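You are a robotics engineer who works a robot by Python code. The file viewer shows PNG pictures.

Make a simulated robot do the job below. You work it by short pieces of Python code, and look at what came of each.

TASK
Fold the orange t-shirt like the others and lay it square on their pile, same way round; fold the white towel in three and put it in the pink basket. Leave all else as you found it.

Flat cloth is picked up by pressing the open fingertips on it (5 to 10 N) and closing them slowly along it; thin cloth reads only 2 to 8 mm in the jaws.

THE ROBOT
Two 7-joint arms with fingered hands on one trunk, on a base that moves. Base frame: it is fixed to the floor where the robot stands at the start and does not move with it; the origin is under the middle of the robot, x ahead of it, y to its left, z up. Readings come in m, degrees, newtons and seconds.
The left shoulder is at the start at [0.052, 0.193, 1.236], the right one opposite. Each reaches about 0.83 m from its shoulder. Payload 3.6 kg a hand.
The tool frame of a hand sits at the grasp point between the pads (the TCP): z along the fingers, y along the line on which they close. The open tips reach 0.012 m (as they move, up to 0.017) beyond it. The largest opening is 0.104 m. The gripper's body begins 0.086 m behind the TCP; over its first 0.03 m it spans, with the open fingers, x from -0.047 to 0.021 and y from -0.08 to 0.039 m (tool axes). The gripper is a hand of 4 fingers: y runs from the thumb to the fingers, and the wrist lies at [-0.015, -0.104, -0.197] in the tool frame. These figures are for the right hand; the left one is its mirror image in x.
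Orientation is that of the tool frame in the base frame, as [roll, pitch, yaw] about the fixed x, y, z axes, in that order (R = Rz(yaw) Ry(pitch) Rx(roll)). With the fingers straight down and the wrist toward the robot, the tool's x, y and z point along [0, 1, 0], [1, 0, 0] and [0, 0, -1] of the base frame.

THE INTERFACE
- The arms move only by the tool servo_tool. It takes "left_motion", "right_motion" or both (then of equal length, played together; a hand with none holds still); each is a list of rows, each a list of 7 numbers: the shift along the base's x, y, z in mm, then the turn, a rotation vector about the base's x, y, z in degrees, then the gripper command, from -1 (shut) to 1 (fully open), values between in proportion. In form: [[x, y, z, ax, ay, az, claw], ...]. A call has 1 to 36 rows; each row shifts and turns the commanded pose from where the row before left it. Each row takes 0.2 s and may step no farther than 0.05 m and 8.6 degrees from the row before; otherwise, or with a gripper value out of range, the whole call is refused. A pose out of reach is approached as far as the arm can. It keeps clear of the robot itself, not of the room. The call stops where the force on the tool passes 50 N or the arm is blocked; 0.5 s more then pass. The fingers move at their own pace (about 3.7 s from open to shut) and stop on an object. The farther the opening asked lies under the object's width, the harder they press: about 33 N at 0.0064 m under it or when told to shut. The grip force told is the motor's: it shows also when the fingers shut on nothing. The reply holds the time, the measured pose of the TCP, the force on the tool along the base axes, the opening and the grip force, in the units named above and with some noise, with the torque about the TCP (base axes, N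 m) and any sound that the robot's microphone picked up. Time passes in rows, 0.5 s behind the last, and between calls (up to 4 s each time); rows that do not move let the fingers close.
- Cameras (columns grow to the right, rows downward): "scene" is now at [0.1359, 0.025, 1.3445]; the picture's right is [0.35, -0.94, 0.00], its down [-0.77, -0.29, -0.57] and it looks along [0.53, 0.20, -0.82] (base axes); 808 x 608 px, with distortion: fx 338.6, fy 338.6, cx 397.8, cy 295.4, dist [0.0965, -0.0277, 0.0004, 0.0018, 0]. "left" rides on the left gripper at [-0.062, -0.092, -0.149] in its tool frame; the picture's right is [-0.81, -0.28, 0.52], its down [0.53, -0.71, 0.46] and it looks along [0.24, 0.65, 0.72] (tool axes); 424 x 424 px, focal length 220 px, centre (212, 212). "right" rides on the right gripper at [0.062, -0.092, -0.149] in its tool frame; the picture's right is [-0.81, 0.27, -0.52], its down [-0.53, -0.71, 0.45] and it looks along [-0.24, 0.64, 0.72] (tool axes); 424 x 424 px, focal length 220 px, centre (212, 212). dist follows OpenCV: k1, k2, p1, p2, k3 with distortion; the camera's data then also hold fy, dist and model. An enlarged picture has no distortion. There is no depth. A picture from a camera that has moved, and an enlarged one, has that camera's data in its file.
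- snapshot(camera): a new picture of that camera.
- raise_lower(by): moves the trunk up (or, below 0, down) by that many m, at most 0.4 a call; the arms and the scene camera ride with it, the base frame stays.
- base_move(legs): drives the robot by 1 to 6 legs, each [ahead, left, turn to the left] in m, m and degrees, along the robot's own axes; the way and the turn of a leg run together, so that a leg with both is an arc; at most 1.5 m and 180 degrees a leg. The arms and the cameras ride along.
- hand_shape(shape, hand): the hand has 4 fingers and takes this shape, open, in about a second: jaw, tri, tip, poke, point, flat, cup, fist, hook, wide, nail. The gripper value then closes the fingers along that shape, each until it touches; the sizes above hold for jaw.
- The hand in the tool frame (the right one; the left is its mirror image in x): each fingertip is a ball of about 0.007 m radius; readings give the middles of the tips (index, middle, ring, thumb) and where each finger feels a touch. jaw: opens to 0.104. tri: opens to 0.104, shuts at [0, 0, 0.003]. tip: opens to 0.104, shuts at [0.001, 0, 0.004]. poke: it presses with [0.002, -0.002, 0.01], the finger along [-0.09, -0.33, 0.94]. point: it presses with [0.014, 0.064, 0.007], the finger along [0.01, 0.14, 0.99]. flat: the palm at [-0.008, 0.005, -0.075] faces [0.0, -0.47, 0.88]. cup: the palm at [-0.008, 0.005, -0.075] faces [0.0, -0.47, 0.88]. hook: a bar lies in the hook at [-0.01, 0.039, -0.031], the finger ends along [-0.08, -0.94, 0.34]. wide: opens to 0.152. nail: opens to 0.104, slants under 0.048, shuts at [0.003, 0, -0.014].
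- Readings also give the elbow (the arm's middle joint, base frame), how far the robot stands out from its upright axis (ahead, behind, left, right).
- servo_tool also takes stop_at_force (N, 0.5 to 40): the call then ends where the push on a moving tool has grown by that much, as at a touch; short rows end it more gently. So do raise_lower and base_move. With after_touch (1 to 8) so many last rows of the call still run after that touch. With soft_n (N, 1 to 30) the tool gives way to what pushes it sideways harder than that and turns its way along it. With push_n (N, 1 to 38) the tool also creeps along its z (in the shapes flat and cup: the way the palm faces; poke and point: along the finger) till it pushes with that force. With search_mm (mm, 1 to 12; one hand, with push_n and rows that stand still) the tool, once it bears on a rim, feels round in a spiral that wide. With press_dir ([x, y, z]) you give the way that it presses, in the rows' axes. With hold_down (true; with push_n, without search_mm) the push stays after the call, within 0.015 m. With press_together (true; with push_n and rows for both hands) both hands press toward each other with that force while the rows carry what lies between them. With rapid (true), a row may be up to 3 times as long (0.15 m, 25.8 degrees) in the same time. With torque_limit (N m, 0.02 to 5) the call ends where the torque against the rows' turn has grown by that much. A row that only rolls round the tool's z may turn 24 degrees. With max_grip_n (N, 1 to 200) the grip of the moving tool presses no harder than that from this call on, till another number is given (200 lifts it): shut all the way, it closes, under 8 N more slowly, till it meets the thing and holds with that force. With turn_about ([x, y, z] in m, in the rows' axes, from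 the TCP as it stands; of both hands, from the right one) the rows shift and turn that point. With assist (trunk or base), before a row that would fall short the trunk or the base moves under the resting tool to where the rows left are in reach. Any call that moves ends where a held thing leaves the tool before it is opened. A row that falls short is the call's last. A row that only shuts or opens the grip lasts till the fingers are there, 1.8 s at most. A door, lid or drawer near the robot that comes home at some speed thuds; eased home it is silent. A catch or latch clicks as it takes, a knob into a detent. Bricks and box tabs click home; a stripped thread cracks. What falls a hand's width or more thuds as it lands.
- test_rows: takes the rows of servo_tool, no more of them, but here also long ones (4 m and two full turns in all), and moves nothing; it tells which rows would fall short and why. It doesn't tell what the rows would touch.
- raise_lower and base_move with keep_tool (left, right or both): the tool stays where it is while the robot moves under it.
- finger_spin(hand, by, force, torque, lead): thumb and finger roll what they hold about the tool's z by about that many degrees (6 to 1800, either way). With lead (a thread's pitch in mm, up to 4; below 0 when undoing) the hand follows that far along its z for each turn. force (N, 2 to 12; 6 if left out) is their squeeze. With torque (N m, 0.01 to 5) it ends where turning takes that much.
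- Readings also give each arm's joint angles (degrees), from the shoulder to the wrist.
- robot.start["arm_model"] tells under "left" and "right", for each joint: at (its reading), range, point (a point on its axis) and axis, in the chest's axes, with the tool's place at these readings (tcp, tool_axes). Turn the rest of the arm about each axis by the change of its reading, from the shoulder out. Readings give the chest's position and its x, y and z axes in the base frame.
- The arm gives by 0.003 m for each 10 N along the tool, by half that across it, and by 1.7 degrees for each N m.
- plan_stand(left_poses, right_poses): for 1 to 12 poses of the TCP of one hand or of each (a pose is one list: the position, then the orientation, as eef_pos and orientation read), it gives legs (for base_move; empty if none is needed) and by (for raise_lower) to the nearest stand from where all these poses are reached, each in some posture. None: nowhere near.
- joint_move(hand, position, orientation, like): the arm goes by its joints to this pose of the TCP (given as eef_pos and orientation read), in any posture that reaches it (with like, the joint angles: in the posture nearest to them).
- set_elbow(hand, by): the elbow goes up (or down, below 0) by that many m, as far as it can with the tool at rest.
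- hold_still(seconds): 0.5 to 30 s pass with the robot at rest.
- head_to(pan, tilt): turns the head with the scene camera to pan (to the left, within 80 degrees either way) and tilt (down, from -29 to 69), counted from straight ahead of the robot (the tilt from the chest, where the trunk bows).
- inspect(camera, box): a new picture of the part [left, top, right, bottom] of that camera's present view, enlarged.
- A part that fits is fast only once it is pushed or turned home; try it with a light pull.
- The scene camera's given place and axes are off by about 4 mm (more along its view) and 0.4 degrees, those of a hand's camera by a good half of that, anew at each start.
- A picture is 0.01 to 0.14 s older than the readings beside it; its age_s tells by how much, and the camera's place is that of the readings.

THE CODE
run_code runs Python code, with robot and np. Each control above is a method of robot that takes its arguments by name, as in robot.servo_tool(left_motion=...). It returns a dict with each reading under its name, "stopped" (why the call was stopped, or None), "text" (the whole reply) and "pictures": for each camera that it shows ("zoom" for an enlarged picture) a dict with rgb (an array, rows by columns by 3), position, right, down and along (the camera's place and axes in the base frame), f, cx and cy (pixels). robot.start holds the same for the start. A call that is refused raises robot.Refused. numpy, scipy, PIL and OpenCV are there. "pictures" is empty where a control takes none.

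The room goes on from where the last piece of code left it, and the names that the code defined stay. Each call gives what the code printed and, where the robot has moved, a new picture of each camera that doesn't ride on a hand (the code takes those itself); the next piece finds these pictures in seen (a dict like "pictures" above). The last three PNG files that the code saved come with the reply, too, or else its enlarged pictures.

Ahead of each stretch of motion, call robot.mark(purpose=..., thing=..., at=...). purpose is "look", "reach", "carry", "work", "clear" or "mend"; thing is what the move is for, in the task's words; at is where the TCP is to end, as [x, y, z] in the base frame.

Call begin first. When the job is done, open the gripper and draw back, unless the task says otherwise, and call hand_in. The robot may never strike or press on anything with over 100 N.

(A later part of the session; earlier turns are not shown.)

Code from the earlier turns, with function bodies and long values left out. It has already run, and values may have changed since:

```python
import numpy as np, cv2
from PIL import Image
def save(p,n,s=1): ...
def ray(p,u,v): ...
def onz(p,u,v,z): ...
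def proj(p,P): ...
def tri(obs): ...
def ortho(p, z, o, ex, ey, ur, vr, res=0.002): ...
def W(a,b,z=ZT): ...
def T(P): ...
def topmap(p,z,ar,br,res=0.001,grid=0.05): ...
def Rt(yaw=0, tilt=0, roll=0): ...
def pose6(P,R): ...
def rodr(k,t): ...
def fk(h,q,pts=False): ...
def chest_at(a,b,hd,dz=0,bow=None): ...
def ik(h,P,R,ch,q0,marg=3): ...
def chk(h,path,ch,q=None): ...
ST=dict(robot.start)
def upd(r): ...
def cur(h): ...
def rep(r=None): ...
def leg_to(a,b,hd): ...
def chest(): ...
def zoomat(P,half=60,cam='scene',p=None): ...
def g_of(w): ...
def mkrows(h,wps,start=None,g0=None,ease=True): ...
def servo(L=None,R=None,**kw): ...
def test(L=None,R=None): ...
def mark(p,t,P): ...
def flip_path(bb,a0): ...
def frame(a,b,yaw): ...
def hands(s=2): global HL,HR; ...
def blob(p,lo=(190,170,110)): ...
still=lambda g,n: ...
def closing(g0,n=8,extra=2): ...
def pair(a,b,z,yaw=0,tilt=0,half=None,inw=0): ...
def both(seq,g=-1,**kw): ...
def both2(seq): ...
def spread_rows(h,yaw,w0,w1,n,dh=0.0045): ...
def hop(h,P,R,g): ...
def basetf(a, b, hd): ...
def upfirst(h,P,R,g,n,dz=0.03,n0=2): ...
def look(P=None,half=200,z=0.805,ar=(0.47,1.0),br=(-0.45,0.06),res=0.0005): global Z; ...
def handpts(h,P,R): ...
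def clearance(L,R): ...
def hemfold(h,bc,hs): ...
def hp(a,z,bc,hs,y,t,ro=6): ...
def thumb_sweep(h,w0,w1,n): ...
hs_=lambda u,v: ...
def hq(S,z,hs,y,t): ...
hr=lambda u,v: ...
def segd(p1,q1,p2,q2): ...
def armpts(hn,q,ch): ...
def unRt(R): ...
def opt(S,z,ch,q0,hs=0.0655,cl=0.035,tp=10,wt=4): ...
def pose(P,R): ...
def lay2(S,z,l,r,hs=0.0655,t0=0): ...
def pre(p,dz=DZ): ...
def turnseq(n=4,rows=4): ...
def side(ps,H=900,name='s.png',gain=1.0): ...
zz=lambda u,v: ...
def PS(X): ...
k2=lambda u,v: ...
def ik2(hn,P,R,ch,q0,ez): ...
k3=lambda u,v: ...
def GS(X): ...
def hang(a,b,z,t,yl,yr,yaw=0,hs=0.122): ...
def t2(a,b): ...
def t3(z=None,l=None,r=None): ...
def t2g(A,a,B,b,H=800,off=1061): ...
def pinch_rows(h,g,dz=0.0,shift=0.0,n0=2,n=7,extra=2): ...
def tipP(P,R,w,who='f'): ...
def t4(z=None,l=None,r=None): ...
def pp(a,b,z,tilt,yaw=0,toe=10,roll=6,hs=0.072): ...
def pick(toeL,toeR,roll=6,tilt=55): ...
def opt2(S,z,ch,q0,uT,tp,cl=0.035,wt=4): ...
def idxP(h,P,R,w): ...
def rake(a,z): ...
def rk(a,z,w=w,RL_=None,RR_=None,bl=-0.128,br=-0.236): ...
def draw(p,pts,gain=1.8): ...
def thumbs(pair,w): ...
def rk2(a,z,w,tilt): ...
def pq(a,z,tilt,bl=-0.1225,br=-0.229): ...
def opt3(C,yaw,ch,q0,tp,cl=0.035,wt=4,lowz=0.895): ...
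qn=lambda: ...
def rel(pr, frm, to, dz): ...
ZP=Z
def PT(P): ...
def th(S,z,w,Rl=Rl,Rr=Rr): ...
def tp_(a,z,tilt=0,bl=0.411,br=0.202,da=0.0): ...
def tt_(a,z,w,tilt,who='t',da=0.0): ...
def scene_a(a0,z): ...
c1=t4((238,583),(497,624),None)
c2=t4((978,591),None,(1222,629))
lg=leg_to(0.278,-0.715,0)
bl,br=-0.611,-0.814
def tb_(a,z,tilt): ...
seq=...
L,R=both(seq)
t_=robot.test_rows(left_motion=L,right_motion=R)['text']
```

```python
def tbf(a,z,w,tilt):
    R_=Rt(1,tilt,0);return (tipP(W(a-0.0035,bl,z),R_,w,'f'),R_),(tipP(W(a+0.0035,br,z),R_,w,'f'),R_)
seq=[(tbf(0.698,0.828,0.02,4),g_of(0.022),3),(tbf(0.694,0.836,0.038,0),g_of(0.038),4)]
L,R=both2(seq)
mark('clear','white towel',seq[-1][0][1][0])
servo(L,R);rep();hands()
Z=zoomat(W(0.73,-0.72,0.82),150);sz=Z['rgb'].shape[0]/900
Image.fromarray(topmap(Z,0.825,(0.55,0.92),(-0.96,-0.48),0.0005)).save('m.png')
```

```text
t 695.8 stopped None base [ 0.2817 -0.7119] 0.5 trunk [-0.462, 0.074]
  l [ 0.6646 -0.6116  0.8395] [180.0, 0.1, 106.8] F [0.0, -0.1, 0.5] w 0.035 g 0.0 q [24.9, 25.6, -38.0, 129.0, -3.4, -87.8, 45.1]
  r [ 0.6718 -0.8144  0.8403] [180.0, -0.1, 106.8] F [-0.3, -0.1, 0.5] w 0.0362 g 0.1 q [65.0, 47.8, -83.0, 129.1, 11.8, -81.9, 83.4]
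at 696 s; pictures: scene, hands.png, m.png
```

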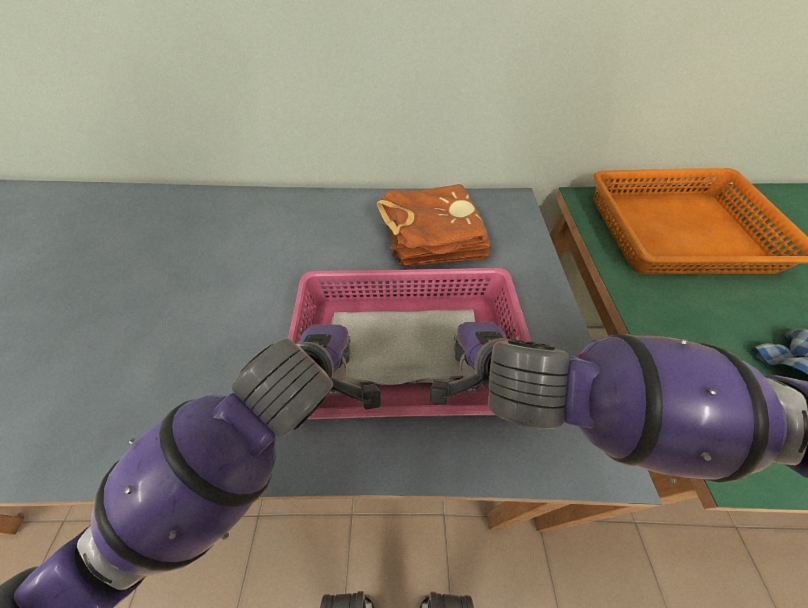

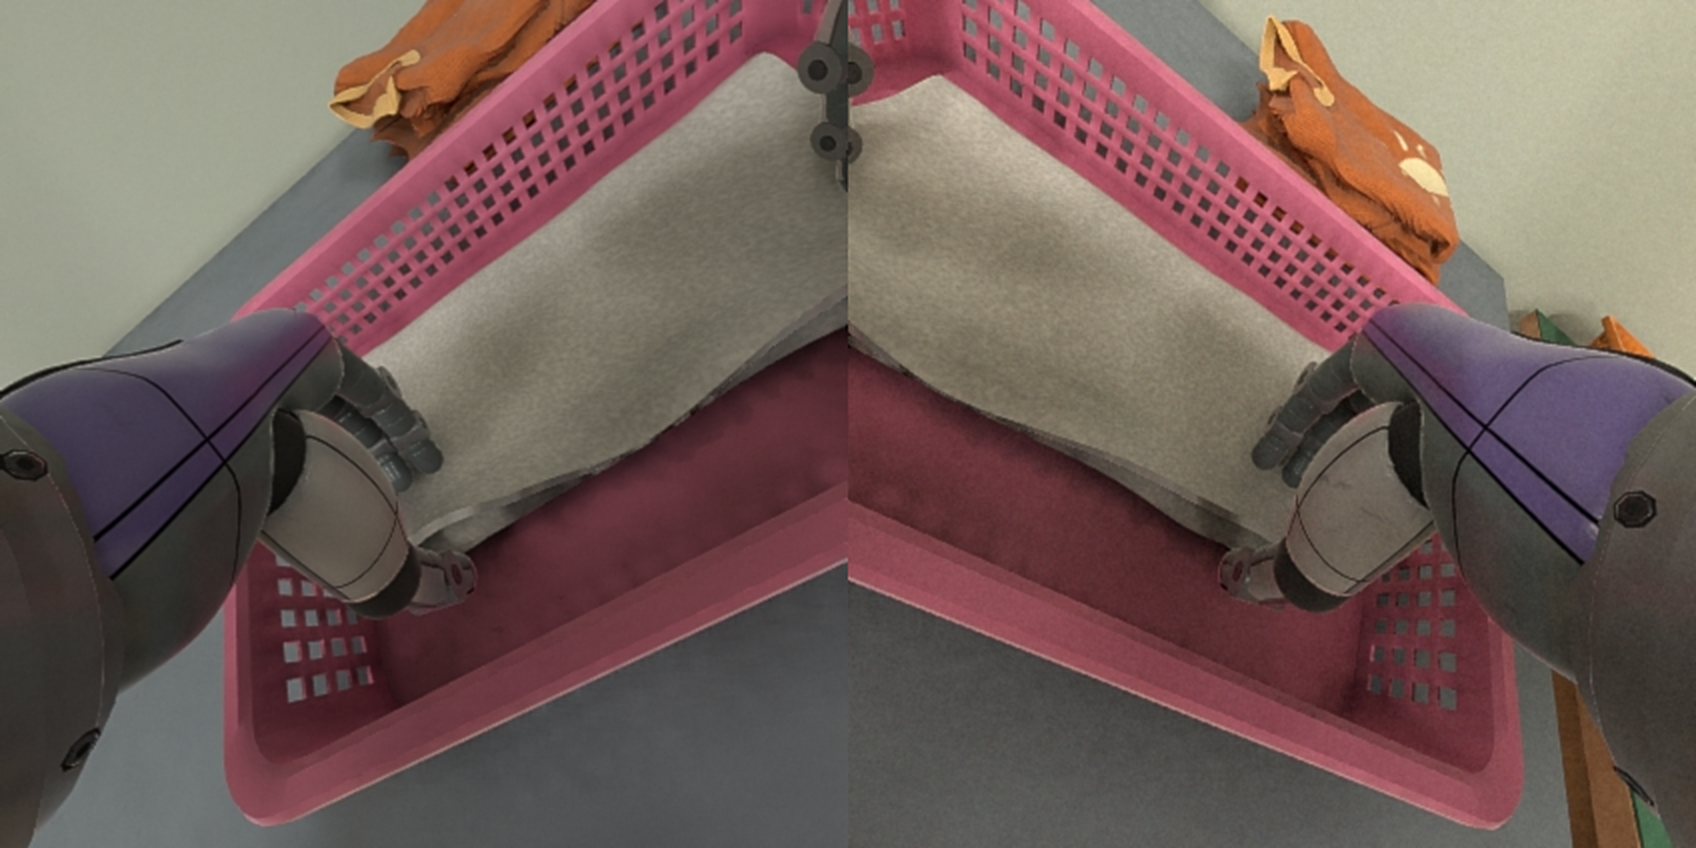

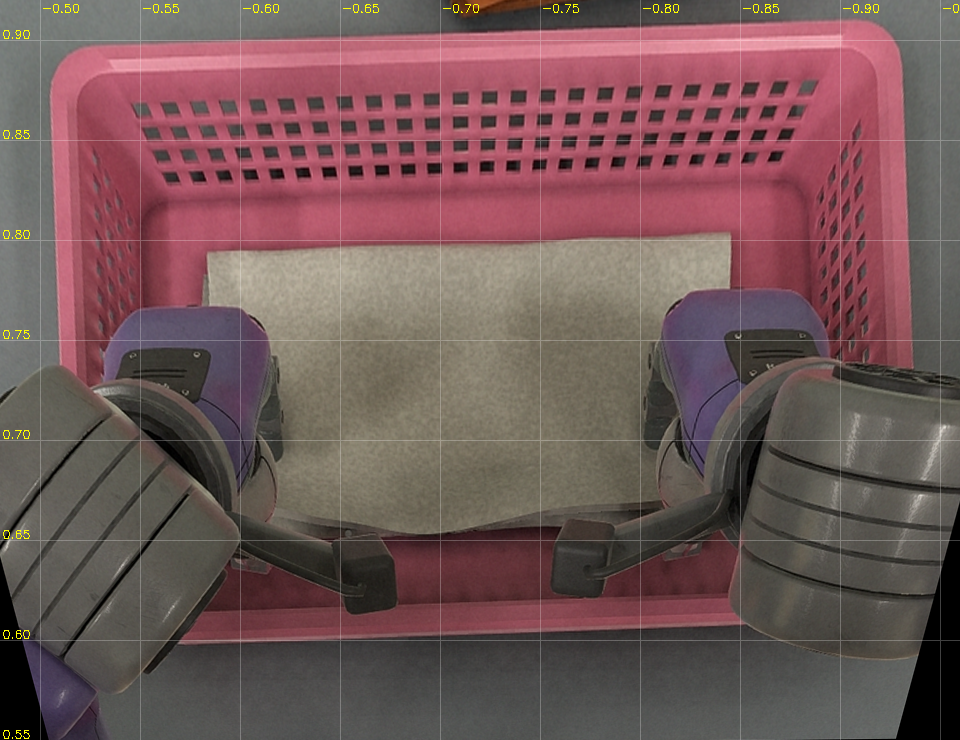

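```python
g6=g_of(0.06)
seq=[(tb_(0.668,0.87,0),g_of(0.038),2),(((W(0.678,-0.595,0.925),Rt(0,2,0)),(W(0.684,-0.83,0.925),Rt(0,2,0))),g_of(0.045),3),(((W(0.70,-0.49,0.985),Rt(-4,6,0)),(W(0.70,-0.935,0.985),Rt(4,6,0))),g6,5)]
L,R=both2(seq);t_=robot.test_rows(left_motion=L,right_motion=R)['text'];print(t_)
if 'every row is in reach' in t_:
    mark('clear','white towel',seq[-1][0][1][0])
    servo(L,R);rep();hands()
    Z=zoomat(W(0.73,-0.72,0.82),150);sz=Z['rgb'].shape[0]/900
    Image.fromarray(topmap(Z,0.825,(0.55,0.92),(-0.96,-0.48),0.0005)).save('m.png')
    Z2=zoomat(W(1.03,-0.78,0.85),70);side([Z2],900,'z.png',1.1)
```

```text
every row is in reach
left fingertips at the last pose, as now bent (base frame): [[0.834, -0.28, 0.984], [0.831, -0.263, 0.984], [0.828, -0.247, 0.988], [0.781, -0.285, 0.98]]
right fingertips at the last pose, as now bent (base frame): [[0.952, -0.693, 0.984], [0.958, -0.709, 0.984], [0.964, -0.725, 0.988], [0.904, -0.717, 0.979]]
t 698.2 stopped None base [ 0.2818 -0.7118] 0.5 trunk [-0.462, 0.074]
  l [ 0.7003 -0.4899  0.9855] [174.2, 0.1, 102.0] F [0.1, 0.3, 0.6] w 0.0593 g 0.0 q [30.3, 38.8, -6.4, 140.7, 29.8, -94.7, 30.0]
  r [ 0.6991 -0.9352  0.9852] [174.0, 0.0, 110.1] F [-0.3, -0.3, 0.2] w 0.0605 g 0.0 q [75.8, 78.5, -67.7, 141.3, 36.6, -66.7, 67.4]
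at 698 s; pictures: scene, hands.png, m.png, z.png
```

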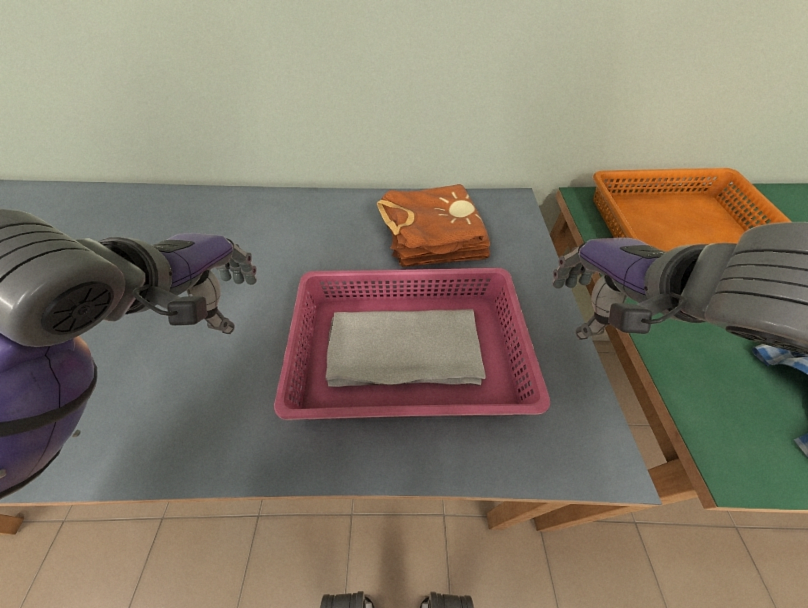

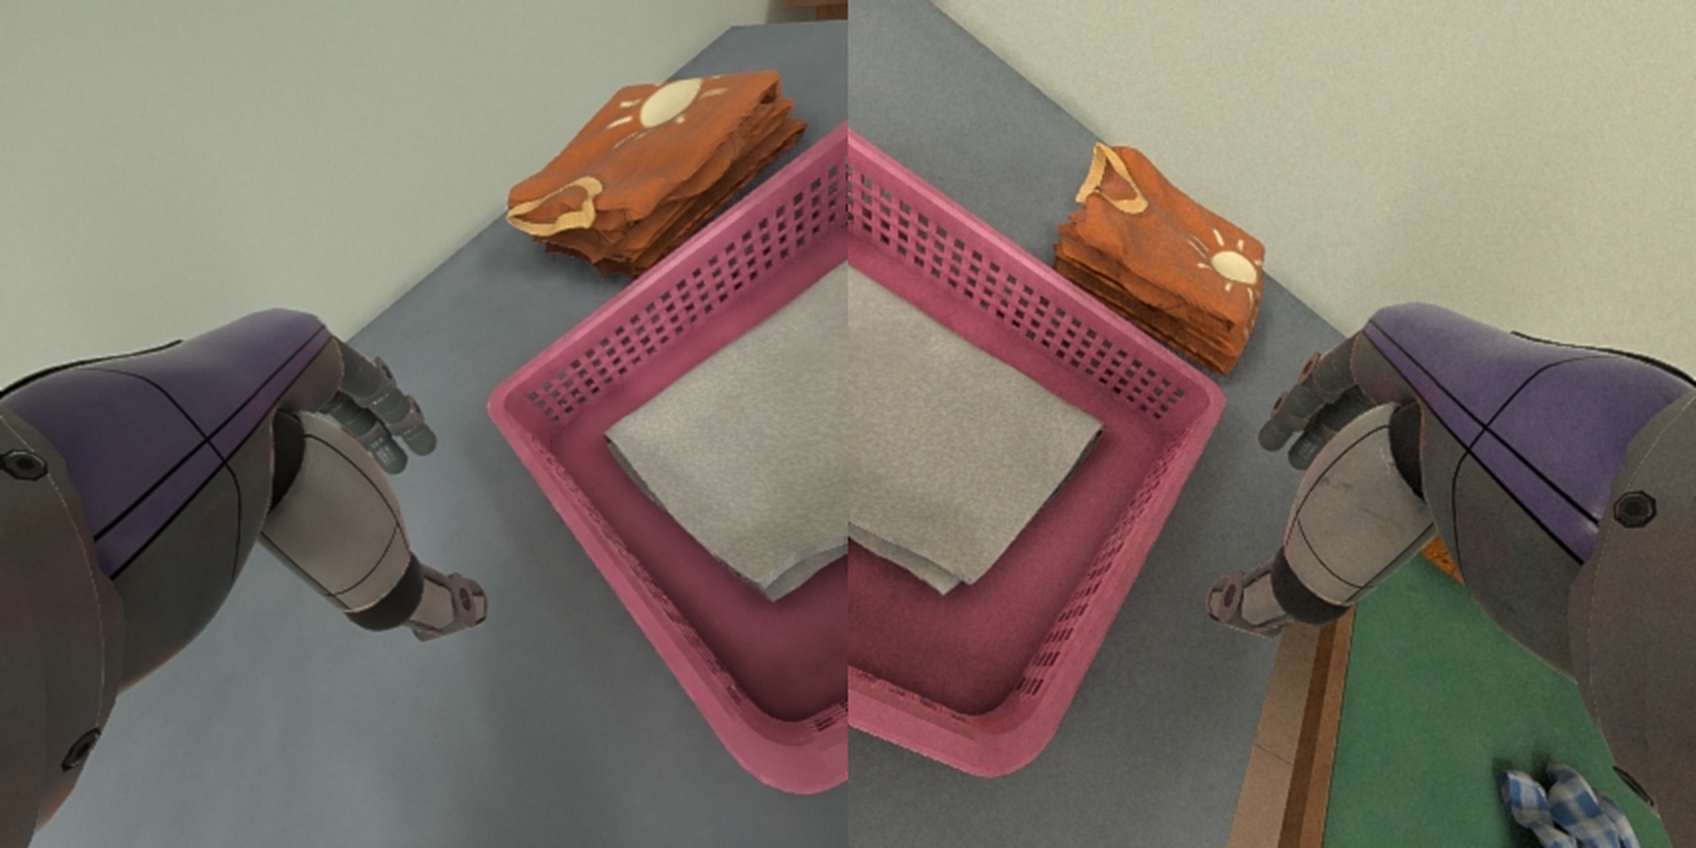

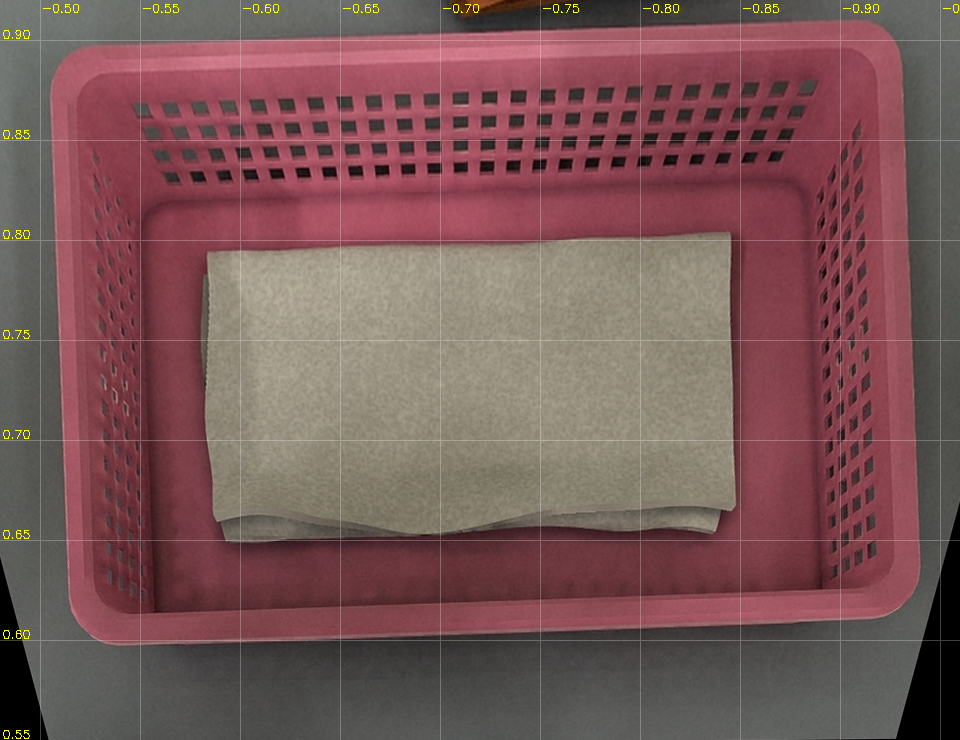

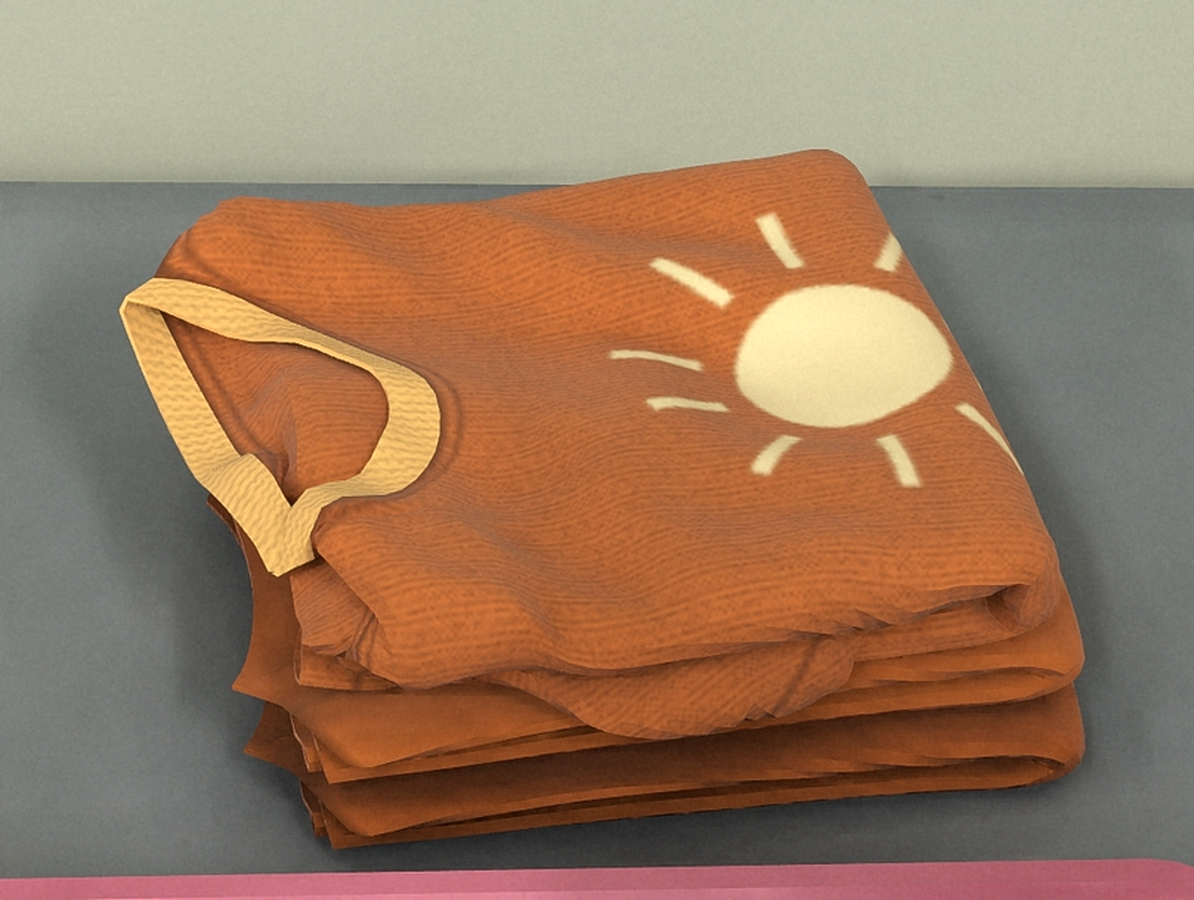

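```python
Sn=robot.snapshot(camera='scene')['pictures']['scene'];St=robot.start['pictures']['scene']
side([St,Sn],700,'s.png')
sz2=Z2['rgb'].shape[0]/900
X,res=tri([(Z2,640*sz2,738*sz2),(HR,(1152-848)/2,305/2)]);print('sleeve bulge',PT(X),res)
X,res=tri([(Z2,843*sz2,355*sz2),(HR,(1234-848)/2,266/2),(HL,668/2,102/2)]);print('sun',PT(X),res)
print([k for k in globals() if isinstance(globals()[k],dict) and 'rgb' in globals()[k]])
print(ST['text'][:600])
```

```text
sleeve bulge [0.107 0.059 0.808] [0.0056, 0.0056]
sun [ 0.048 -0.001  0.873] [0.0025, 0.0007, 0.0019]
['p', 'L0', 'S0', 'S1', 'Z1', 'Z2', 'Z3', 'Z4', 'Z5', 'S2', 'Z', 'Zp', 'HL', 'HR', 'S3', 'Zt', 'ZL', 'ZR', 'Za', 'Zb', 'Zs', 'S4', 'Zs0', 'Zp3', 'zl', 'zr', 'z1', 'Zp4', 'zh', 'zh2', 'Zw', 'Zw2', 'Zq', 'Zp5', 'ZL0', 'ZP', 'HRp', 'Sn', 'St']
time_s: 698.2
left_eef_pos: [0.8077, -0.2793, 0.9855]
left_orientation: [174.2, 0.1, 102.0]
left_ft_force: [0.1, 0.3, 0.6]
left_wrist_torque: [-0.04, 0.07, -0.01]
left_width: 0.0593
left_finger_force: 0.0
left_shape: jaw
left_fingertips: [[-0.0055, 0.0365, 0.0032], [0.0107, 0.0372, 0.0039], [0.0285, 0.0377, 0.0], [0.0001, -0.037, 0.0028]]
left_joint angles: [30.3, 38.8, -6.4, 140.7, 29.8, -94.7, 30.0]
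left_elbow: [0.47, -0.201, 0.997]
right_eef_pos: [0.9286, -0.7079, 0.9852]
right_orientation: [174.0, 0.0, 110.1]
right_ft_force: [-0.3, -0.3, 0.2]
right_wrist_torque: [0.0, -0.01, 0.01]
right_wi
at 698 s; pictures: s.png
```

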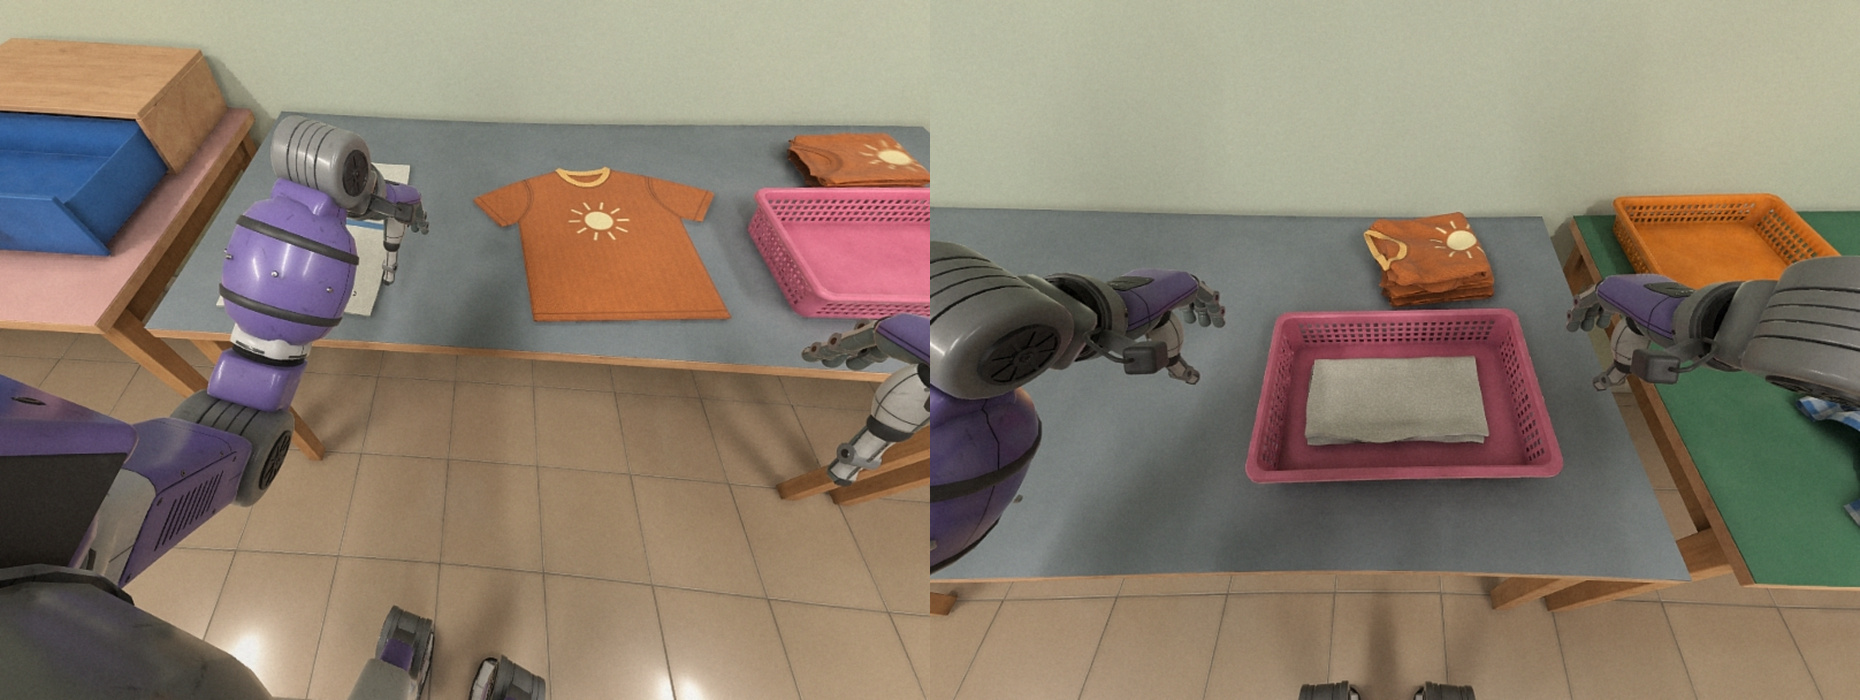

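```python
a_=topmap(St,0.833,(0.88,1.2),(-0.95,-0.6),0.0006);b_=topmap(ZP,0.833,(0.88,1.2),(-0.95,-0.6),0.0006)
c_=topmap(St,0.873,(0.56,0.88),(-0.85,-0.5),0.0006);d_=topmap(Sn,0.873,(0.56,0.88),(-0.85,-0.5),0.0006)
Image.fromarray(np.vstack([np.hstack([a_,b_]),np.hstack([c_,d_])])).save('m.png')
```

```text
at 698 s; pictures: m.png
```

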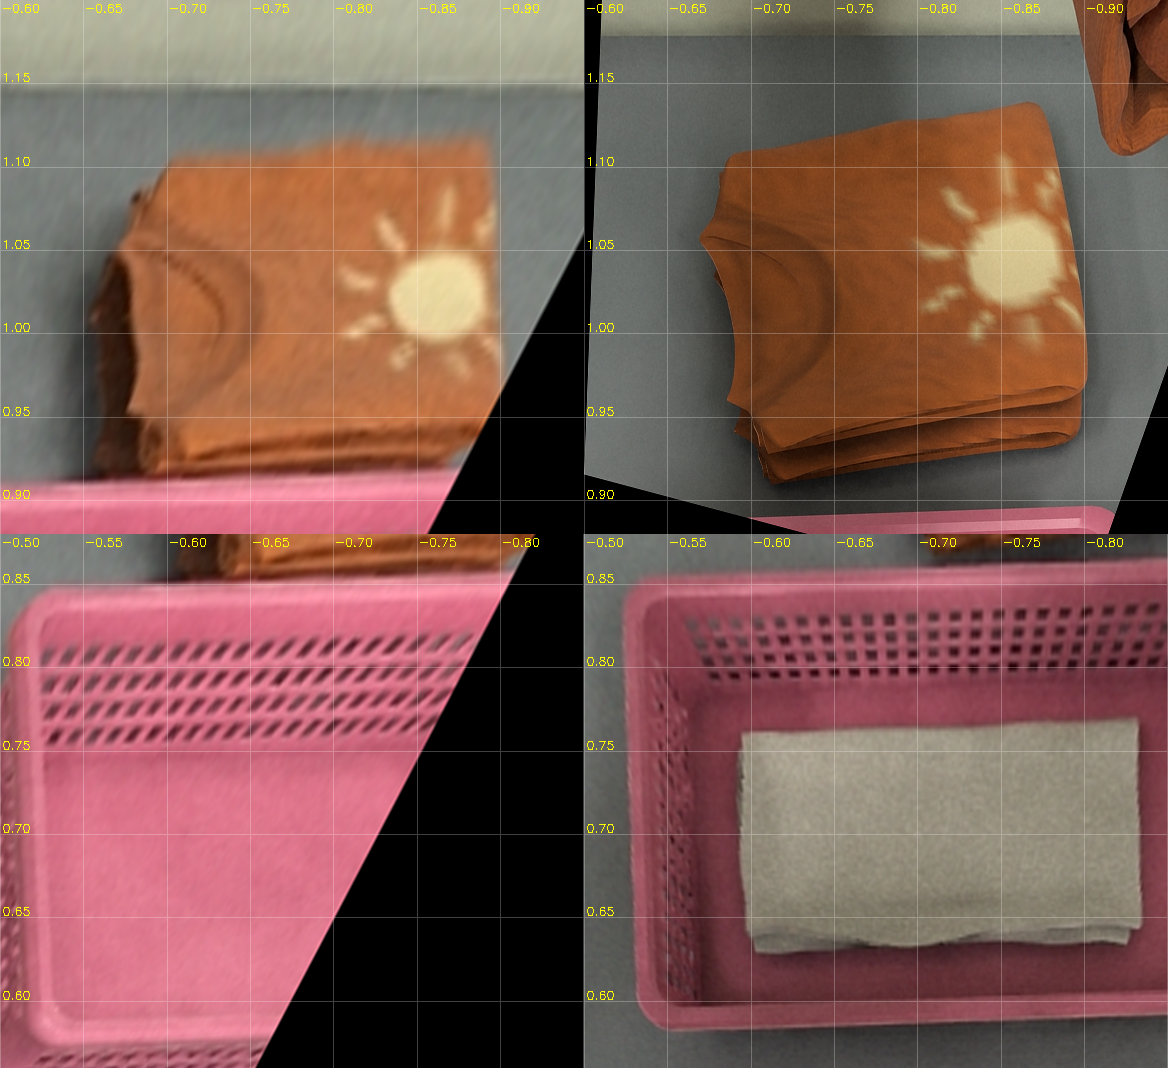

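Request:
hand_in()

```text
Handed in.
```

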